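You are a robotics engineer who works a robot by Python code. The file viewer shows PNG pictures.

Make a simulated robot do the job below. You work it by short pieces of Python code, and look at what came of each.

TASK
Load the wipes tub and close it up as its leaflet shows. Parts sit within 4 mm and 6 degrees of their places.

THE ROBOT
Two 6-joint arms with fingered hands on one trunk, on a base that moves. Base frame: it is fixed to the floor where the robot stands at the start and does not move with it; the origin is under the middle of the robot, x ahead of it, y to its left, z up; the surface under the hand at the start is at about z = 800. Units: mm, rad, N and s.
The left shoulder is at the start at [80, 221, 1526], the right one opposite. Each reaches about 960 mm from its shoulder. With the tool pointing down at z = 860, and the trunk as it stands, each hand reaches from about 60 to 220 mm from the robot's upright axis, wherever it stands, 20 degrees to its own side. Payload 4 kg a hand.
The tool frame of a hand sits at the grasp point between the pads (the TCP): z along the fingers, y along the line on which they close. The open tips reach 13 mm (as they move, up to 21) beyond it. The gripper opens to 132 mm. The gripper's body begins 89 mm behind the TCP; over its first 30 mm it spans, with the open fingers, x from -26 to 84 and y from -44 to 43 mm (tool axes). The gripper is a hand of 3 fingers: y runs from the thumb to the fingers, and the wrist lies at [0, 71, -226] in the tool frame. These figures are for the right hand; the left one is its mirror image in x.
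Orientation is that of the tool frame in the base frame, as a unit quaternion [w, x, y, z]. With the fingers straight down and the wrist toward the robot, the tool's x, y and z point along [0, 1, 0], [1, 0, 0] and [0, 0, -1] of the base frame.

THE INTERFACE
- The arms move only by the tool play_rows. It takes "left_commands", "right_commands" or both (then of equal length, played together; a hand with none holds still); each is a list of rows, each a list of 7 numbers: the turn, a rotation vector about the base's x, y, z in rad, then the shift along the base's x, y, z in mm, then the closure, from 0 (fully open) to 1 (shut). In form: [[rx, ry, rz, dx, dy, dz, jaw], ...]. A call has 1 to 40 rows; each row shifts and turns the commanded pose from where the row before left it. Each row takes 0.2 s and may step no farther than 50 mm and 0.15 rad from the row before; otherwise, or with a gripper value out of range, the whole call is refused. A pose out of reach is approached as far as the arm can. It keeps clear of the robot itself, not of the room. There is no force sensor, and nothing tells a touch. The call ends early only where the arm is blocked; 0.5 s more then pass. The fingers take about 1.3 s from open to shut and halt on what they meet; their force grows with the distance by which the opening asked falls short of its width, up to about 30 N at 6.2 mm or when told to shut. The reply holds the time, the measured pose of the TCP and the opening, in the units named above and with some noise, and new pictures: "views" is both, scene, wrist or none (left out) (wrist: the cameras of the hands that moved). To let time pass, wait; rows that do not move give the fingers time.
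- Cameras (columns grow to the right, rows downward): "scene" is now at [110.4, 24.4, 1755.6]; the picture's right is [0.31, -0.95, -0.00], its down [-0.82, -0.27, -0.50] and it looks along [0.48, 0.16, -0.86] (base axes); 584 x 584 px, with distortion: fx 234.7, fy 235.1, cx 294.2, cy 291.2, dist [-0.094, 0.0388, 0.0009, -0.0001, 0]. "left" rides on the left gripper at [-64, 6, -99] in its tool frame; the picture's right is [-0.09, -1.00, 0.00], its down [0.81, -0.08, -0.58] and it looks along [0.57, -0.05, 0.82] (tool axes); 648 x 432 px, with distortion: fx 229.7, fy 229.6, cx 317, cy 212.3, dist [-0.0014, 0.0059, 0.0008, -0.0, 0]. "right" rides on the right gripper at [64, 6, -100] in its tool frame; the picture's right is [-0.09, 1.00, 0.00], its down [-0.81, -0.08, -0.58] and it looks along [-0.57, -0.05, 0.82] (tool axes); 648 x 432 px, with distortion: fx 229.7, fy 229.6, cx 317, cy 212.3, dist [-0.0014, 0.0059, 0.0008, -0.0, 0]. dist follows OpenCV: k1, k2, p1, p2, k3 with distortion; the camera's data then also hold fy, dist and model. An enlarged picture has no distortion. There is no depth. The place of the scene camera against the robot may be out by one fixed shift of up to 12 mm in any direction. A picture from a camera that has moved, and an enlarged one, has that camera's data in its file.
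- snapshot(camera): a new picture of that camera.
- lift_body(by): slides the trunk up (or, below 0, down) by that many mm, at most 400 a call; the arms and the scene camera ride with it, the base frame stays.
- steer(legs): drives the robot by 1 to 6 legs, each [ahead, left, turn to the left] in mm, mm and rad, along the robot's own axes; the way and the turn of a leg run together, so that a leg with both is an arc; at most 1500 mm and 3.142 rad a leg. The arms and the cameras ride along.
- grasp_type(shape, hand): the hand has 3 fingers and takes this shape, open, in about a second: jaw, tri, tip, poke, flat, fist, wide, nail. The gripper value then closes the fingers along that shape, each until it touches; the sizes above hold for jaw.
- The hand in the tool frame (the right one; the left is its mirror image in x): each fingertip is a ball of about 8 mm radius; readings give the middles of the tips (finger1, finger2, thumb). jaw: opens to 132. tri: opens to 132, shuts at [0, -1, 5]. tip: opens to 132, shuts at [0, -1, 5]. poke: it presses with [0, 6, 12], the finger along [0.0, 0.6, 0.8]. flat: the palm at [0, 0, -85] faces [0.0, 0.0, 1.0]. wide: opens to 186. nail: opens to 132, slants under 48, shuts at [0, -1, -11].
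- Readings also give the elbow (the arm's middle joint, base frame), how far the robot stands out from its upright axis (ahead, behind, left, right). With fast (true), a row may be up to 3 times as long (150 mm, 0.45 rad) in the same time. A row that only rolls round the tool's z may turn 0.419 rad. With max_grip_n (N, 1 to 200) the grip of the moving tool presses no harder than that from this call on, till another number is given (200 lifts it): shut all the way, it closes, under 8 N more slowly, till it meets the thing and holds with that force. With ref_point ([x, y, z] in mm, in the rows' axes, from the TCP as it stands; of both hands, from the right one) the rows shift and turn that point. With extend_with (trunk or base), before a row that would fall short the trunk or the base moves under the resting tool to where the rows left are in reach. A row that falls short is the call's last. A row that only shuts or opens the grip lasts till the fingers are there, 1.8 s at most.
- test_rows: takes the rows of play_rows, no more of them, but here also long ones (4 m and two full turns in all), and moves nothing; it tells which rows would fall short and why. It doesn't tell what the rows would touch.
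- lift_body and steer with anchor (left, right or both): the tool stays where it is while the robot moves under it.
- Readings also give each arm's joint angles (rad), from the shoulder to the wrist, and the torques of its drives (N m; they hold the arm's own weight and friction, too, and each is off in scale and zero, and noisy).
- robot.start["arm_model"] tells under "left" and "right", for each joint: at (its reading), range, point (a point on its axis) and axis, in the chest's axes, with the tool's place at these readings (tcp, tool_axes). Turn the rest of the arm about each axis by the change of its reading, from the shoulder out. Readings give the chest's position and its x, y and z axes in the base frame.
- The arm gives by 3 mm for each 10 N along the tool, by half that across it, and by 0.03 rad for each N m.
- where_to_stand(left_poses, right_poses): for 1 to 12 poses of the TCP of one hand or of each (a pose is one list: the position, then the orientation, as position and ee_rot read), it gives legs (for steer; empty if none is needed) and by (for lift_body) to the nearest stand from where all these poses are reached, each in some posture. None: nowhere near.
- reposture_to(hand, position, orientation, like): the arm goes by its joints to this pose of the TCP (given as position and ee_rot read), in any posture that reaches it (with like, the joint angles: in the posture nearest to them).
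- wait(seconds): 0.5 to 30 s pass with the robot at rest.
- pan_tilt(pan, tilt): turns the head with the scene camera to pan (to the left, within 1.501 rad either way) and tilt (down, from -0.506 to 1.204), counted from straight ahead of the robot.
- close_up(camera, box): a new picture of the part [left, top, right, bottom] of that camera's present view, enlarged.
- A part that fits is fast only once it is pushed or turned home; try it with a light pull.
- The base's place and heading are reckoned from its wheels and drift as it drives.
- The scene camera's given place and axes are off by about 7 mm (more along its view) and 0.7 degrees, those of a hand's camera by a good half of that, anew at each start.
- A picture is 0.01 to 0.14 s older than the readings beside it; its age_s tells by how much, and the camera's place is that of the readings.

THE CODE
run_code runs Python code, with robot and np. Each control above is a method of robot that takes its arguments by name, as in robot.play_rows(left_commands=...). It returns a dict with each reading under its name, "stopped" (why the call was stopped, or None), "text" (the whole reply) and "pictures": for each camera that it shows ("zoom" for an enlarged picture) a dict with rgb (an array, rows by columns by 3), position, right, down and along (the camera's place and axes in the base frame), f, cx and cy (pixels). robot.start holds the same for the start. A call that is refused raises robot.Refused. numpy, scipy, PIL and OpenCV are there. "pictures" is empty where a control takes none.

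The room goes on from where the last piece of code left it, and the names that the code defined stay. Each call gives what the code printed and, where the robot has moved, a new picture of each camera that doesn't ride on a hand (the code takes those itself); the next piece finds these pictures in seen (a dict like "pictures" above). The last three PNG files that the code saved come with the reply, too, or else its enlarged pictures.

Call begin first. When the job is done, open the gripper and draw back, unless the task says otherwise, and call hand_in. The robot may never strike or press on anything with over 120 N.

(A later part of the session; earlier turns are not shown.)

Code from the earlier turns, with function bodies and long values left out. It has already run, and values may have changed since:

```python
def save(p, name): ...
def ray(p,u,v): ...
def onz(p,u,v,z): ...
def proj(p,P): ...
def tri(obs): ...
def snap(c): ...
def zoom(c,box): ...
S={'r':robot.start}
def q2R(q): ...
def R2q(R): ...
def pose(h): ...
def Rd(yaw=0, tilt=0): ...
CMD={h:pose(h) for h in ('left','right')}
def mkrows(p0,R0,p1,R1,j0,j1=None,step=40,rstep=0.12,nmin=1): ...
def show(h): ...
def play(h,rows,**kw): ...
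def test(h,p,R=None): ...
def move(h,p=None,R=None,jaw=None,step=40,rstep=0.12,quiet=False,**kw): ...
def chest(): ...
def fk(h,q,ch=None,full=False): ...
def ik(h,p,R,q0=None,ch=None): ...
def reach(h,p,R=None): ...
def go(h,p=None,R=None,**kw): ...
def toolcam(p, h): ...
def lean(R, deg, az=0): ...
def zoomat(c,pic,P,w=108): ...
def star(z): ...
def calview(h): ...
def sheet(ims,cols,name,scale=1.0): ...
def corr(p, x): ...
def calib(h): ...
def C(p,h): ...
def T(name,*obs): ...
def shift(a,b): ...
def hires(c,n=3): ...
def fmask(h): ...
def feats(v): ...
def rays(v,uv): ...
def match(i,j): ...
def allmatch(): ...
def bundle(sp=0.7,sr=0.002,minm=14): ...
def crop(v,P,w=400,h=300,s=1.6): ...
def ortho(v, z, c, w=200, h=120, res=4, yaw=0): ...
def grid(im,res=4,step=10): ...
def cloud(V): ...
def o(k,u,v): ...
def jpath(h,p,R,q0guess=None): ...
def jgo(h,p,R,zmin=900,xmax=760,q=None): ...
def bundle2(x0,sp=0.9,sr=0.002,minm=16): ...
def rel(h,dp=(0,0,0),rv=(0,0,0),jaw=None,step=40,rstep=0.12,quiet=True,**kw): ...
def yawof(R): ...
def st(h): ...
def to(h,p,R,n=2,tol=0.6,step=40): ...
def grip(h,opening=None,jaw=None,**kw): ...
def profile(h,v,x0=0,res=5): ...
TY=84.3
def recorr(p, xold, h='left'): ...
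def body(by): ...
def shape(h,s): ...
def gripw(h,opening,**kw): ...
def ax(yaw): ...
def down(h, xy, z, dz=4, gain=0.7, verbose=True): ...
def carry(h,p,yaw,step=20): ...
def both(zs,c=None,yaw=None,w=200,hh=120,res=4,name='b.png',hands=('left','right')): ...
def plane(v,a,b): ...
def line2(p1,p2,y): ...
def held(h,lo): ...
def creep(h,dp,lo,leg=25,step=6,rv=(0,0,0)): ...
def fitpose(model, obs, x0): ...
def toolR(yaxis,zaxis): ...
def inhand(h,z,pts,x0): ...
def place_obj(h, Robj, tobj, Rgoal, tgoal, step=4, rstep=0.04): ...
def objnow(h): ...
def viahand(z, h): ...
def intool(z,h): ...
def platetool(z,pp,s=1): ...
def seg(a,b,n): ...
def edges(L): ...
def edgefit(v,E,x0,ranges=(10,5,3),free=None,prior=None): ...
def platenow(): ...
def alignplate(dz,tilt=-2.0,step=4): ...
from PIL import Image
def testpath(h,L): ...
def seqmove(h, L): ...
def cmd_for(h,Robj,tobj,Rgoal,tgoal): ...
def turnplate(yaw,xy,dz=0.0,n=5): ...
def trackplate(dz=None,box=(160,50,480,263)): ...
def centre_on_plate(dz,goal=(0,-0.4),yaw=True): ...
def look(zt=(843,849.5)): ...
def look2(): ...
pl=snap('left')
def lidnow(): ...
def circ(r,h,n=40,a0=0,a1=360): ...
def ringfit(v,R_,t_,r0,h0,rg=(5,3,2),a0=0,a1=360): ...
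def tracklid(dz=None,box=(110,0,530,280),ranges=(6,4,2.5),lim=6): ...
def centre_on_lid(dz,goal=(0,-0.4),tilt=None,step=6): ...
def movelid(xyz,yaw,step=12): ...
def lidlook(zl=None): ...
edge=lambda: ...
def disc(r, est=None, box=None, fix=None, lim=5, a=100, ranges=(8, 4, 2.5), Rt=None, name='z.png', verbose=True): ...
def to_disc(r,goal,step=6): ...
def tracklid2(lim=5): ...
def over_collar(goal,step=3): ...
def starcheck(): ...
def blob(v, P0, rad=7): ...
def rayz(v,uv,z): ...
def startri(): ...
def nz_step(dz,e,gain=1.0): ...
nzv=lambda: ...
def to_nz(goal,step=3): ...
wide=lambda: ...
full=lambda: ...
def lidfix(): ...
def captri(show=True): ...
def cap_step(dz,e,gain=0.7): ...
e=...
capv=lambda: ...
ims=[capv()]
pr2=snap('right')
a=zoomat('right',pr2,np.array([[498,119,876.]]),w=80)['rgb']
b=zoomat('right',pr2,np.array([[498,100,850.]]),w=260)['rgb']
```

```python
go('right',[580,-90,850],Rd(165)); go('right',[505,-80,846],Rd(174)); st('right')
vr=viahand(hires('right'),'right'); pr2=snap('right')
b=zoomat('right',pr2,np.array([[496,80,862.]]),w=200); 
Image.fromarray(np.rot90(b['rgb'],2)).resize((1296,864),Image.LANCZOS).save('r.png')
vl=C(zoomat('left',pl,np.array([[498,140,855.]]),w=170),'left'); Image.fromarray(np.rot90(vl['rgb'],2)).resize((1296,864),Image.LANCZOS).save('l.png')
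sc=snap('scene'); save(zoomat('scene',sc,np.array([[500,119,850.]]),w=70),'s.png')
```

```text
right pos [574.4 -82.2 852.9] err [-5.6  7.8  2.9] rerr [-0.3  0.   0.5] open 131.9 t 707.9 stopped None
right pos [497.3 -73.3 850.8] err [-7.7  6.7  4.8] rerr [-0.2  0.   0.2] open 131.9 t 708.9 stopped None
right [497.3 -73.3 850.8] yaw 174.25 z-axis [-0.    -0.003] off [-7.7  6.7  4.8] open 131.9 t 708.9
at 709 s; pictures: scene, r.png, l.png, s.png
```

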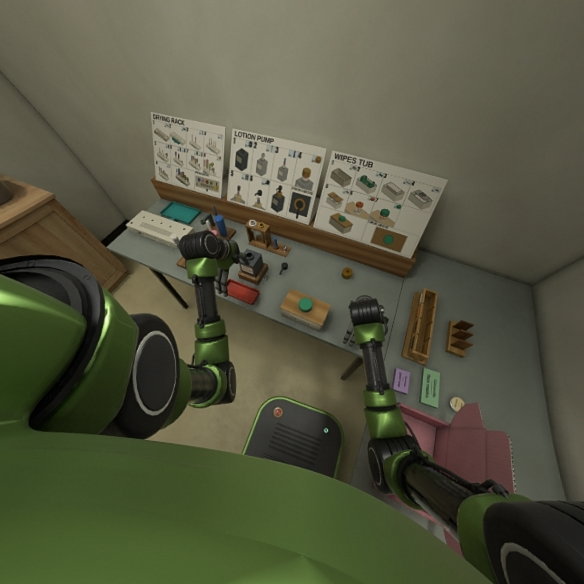

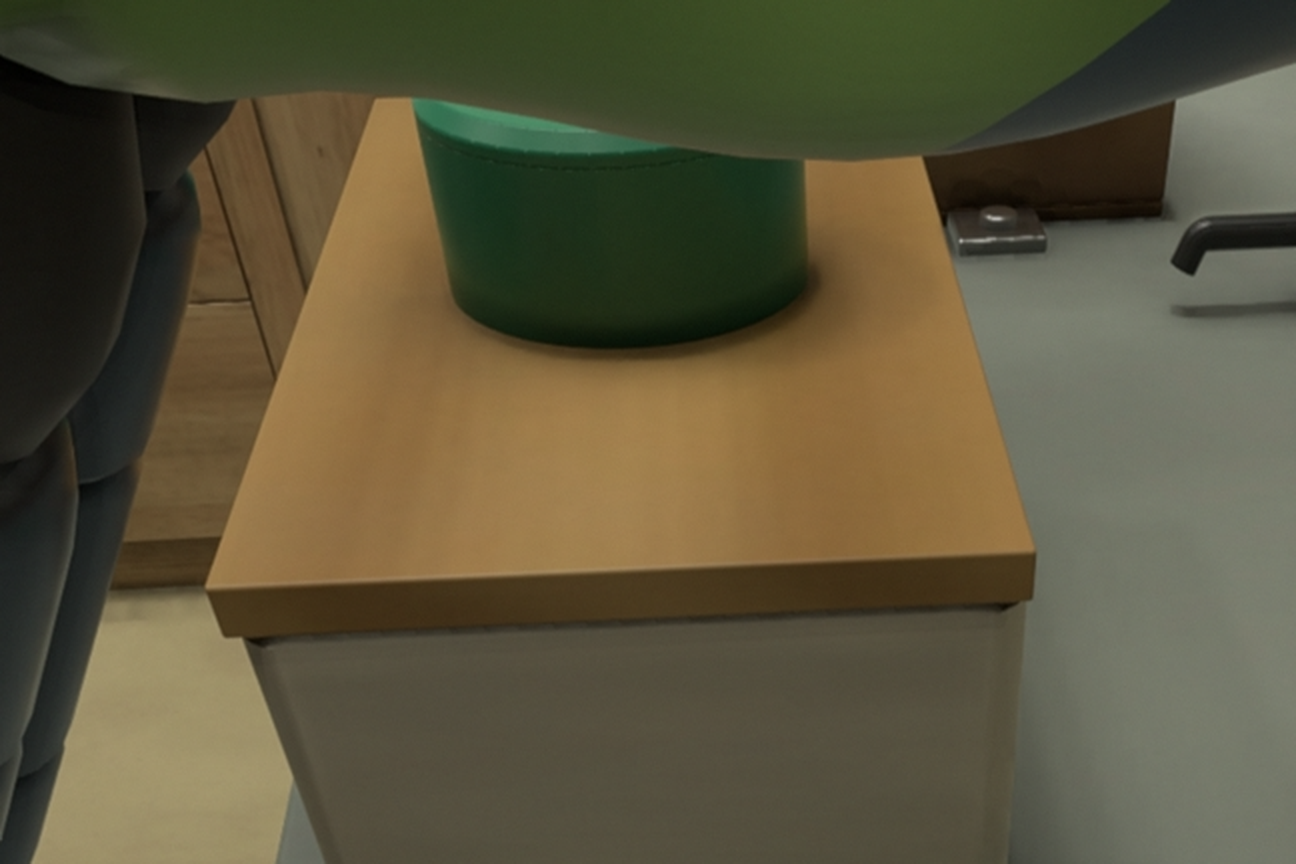

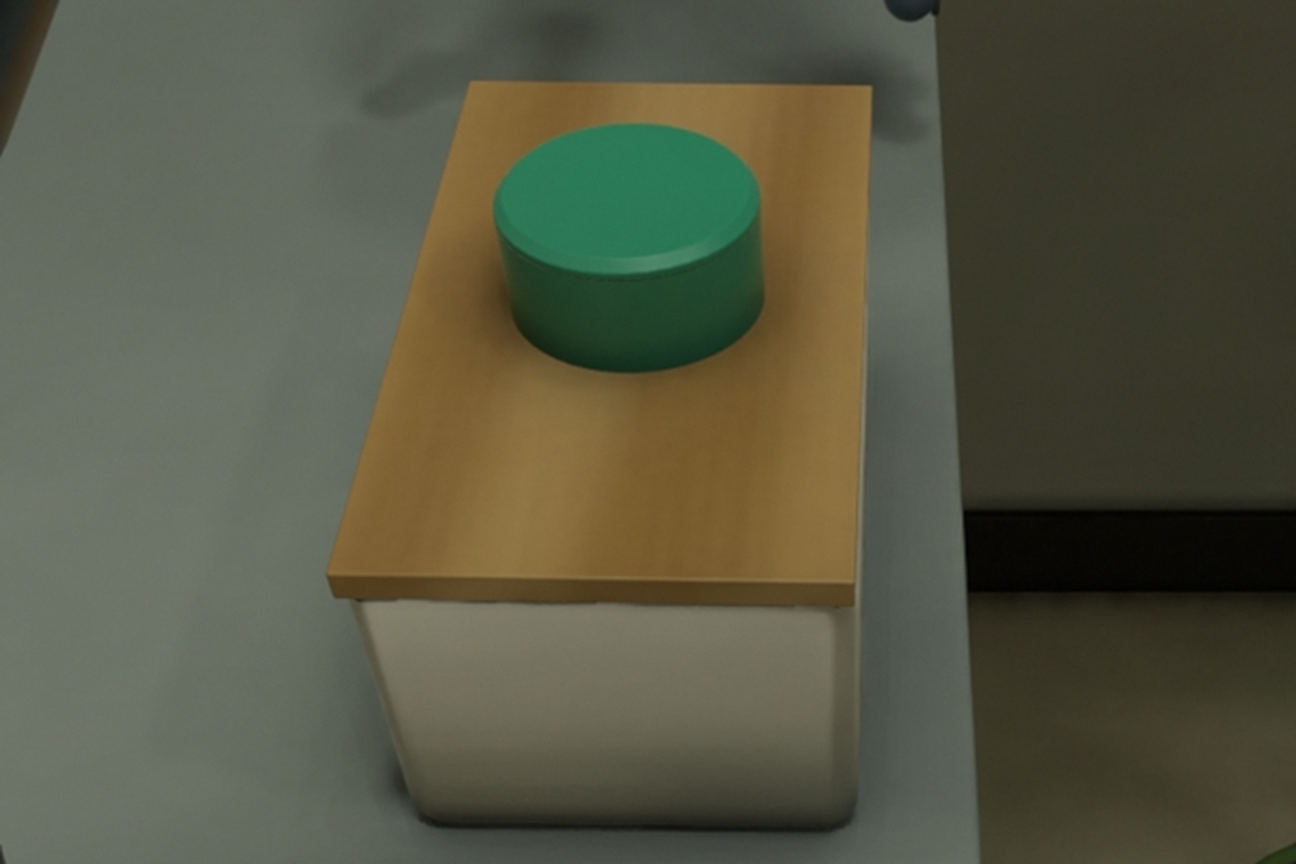

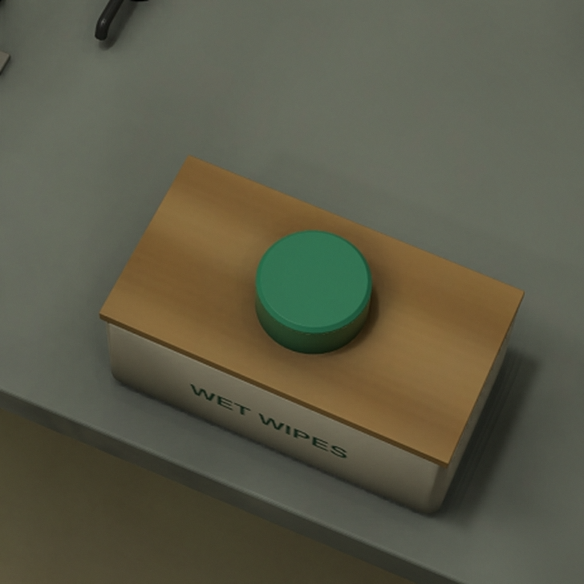

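```python
sheet([grid(ortho(v,868.3,[498.5,119.2],200,110,4.5,TY),4.5) for v in (vr,vl)],2,'b.png')
go('right',[480,-120,960],Rd(174)); go('right',[400,-230,1010],Rd(170))
go('left',[400,380,1020],Rd(165),jaw=0.0)
r=robot.wait(seconds=2); S['r']=r; st('left'); st('right')
s0=robot.start['pictures']['scene']; s1=snap('scene')
big=zoom('scene',[110,130,490,510])
c=(560,200)
A=ortho(s0,801,c,1300,620,1.2,-90); Bn=ortho(s1,801,c,1300,620,1.2,-90)
sheet([A,Bn],1,'c.png')
```

```text
right pos [ 470.5 -116.   966.7] err [-9.5  4.   6.7] rerr [-0.1  0.1  0.2] open 131.9 t 710.4 stopped None
right pos [ 393.6 -225.4 1013.5] err [-6.4  4.6  3.5] rerr [-0.1  0.1  0.2] open 131.9 t 711.9 stopped None
left pos [ 395.7  379.9 1019. ] err [-4.3 -0.1 -1. ] rerr [-0.1  0.2  0. ] open 131.8 t 713.1 stopped None
left [ 396.5  381.6 1019.6] yaw 165.05 z-axis [-0.    -0.003] off [-3.5  1.6 -0.4] open 131.8 t 715.1
right [ 393.7 -225.4 1013.1] yaw 170.18 z-axis [0. 0.] off [-6.3  4.6  3.1] open 131.9 t 715.1
at 715 s; pictures: scene, b.png, c.png
```

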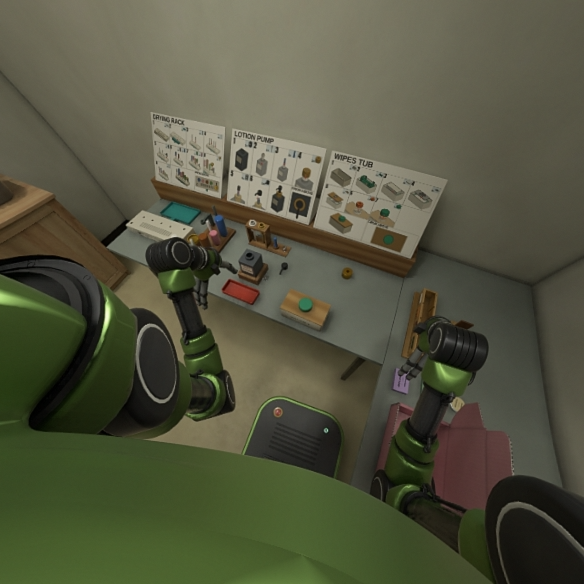

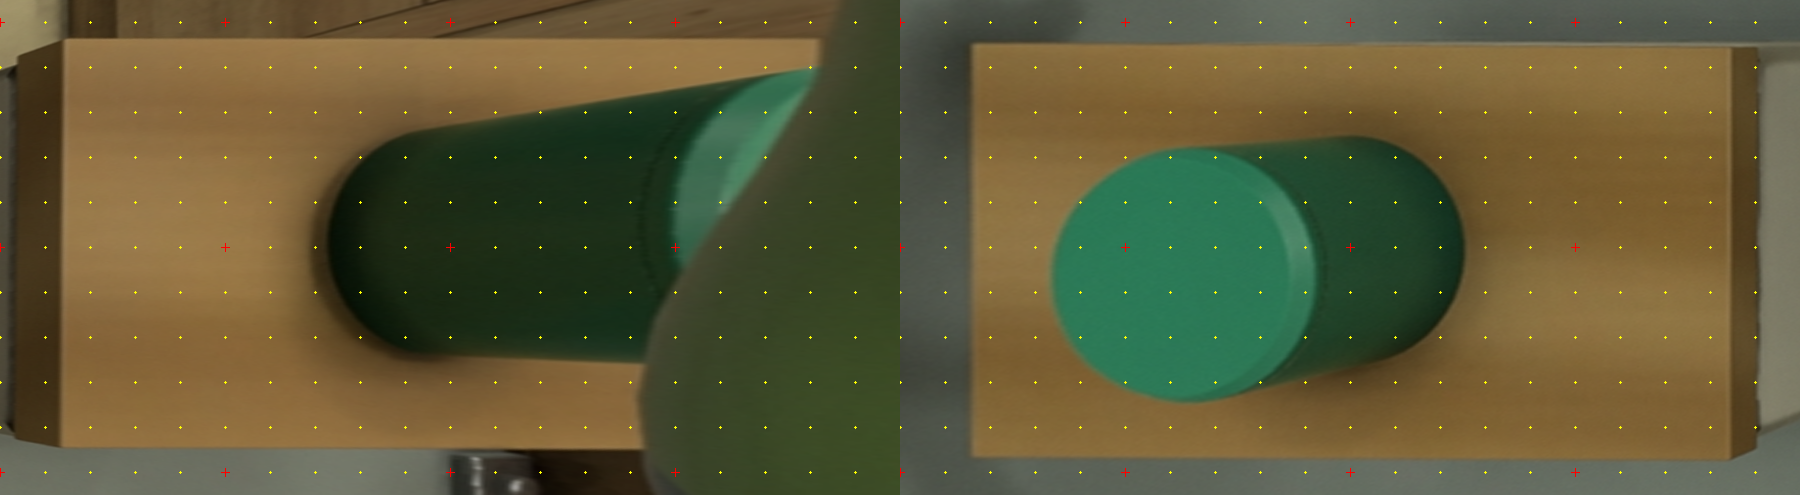

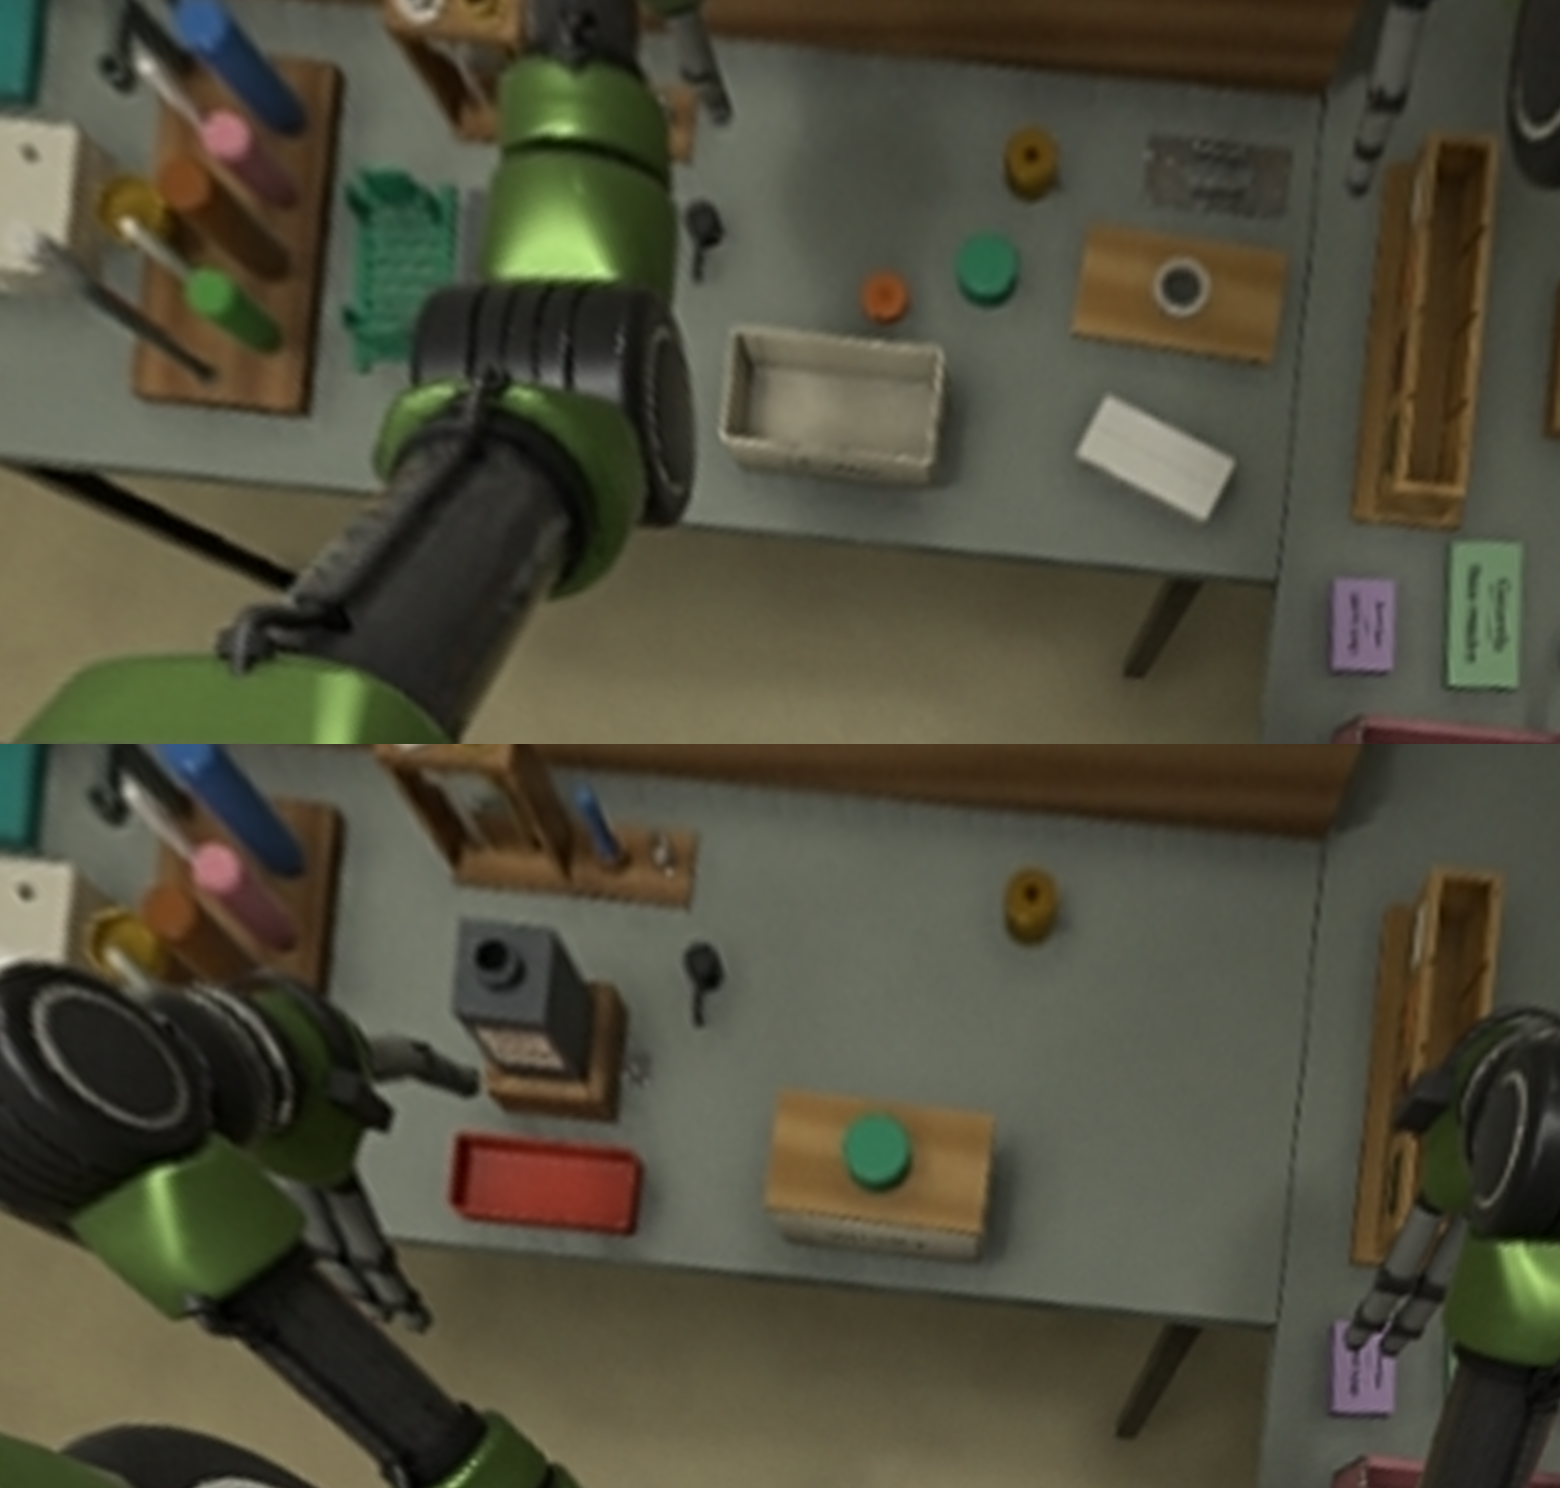

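```python
c=(530,140)
sheet([grid(ortho(s0,862,c,300,220,3,-90),3),grid(ortho(s1,868.3,c,300,220,3,-90),3),grid(ortho(s0,830,(727,45),300,100,3,-90),3),grid(ortho(s1,830,(727,45),300,100,3,-90),3)],2,'c.png')
```

```text
at 715 s; pictures: c.png
```

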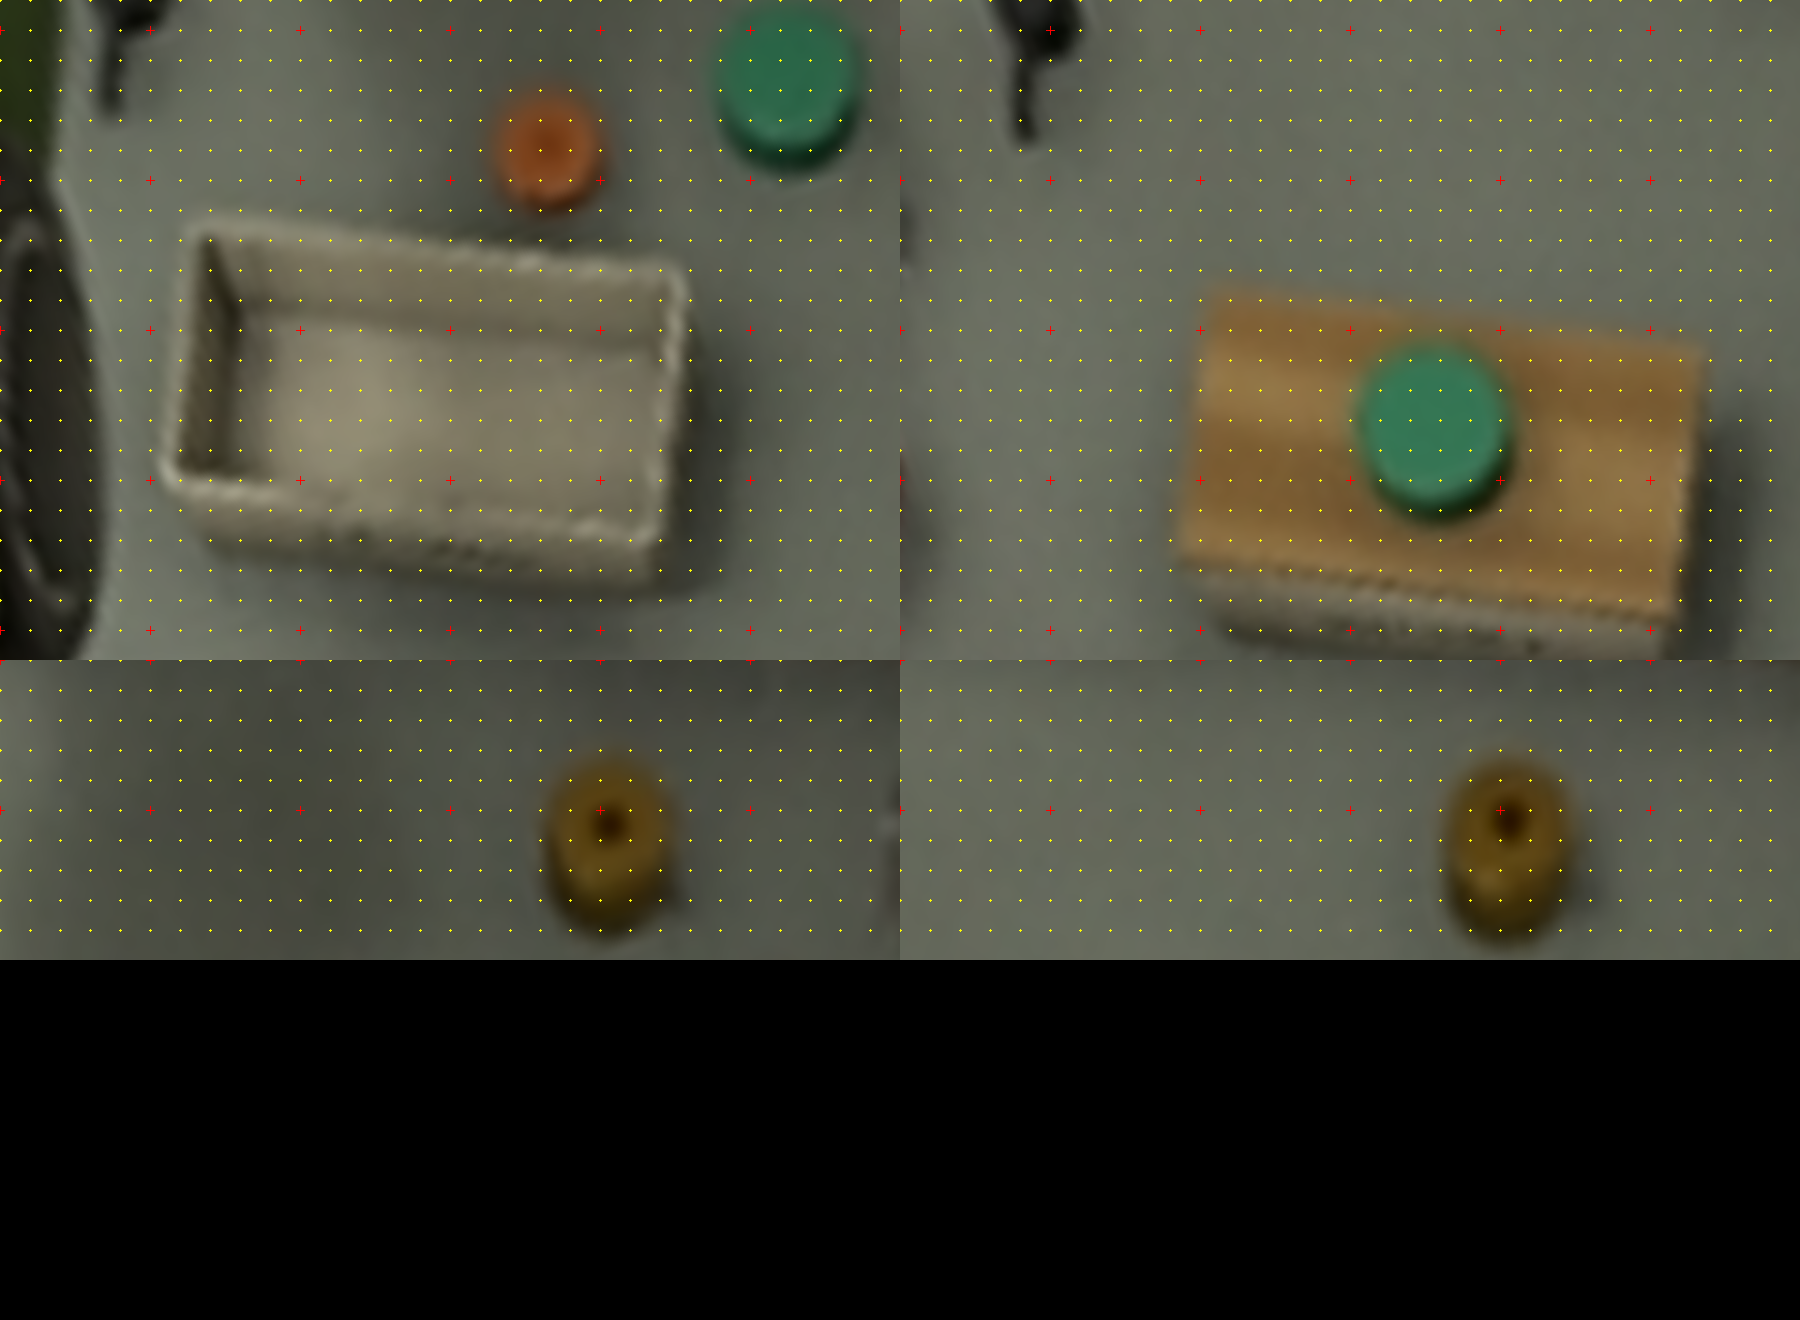

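Request:
hand_in()

```text
Handed in.
```

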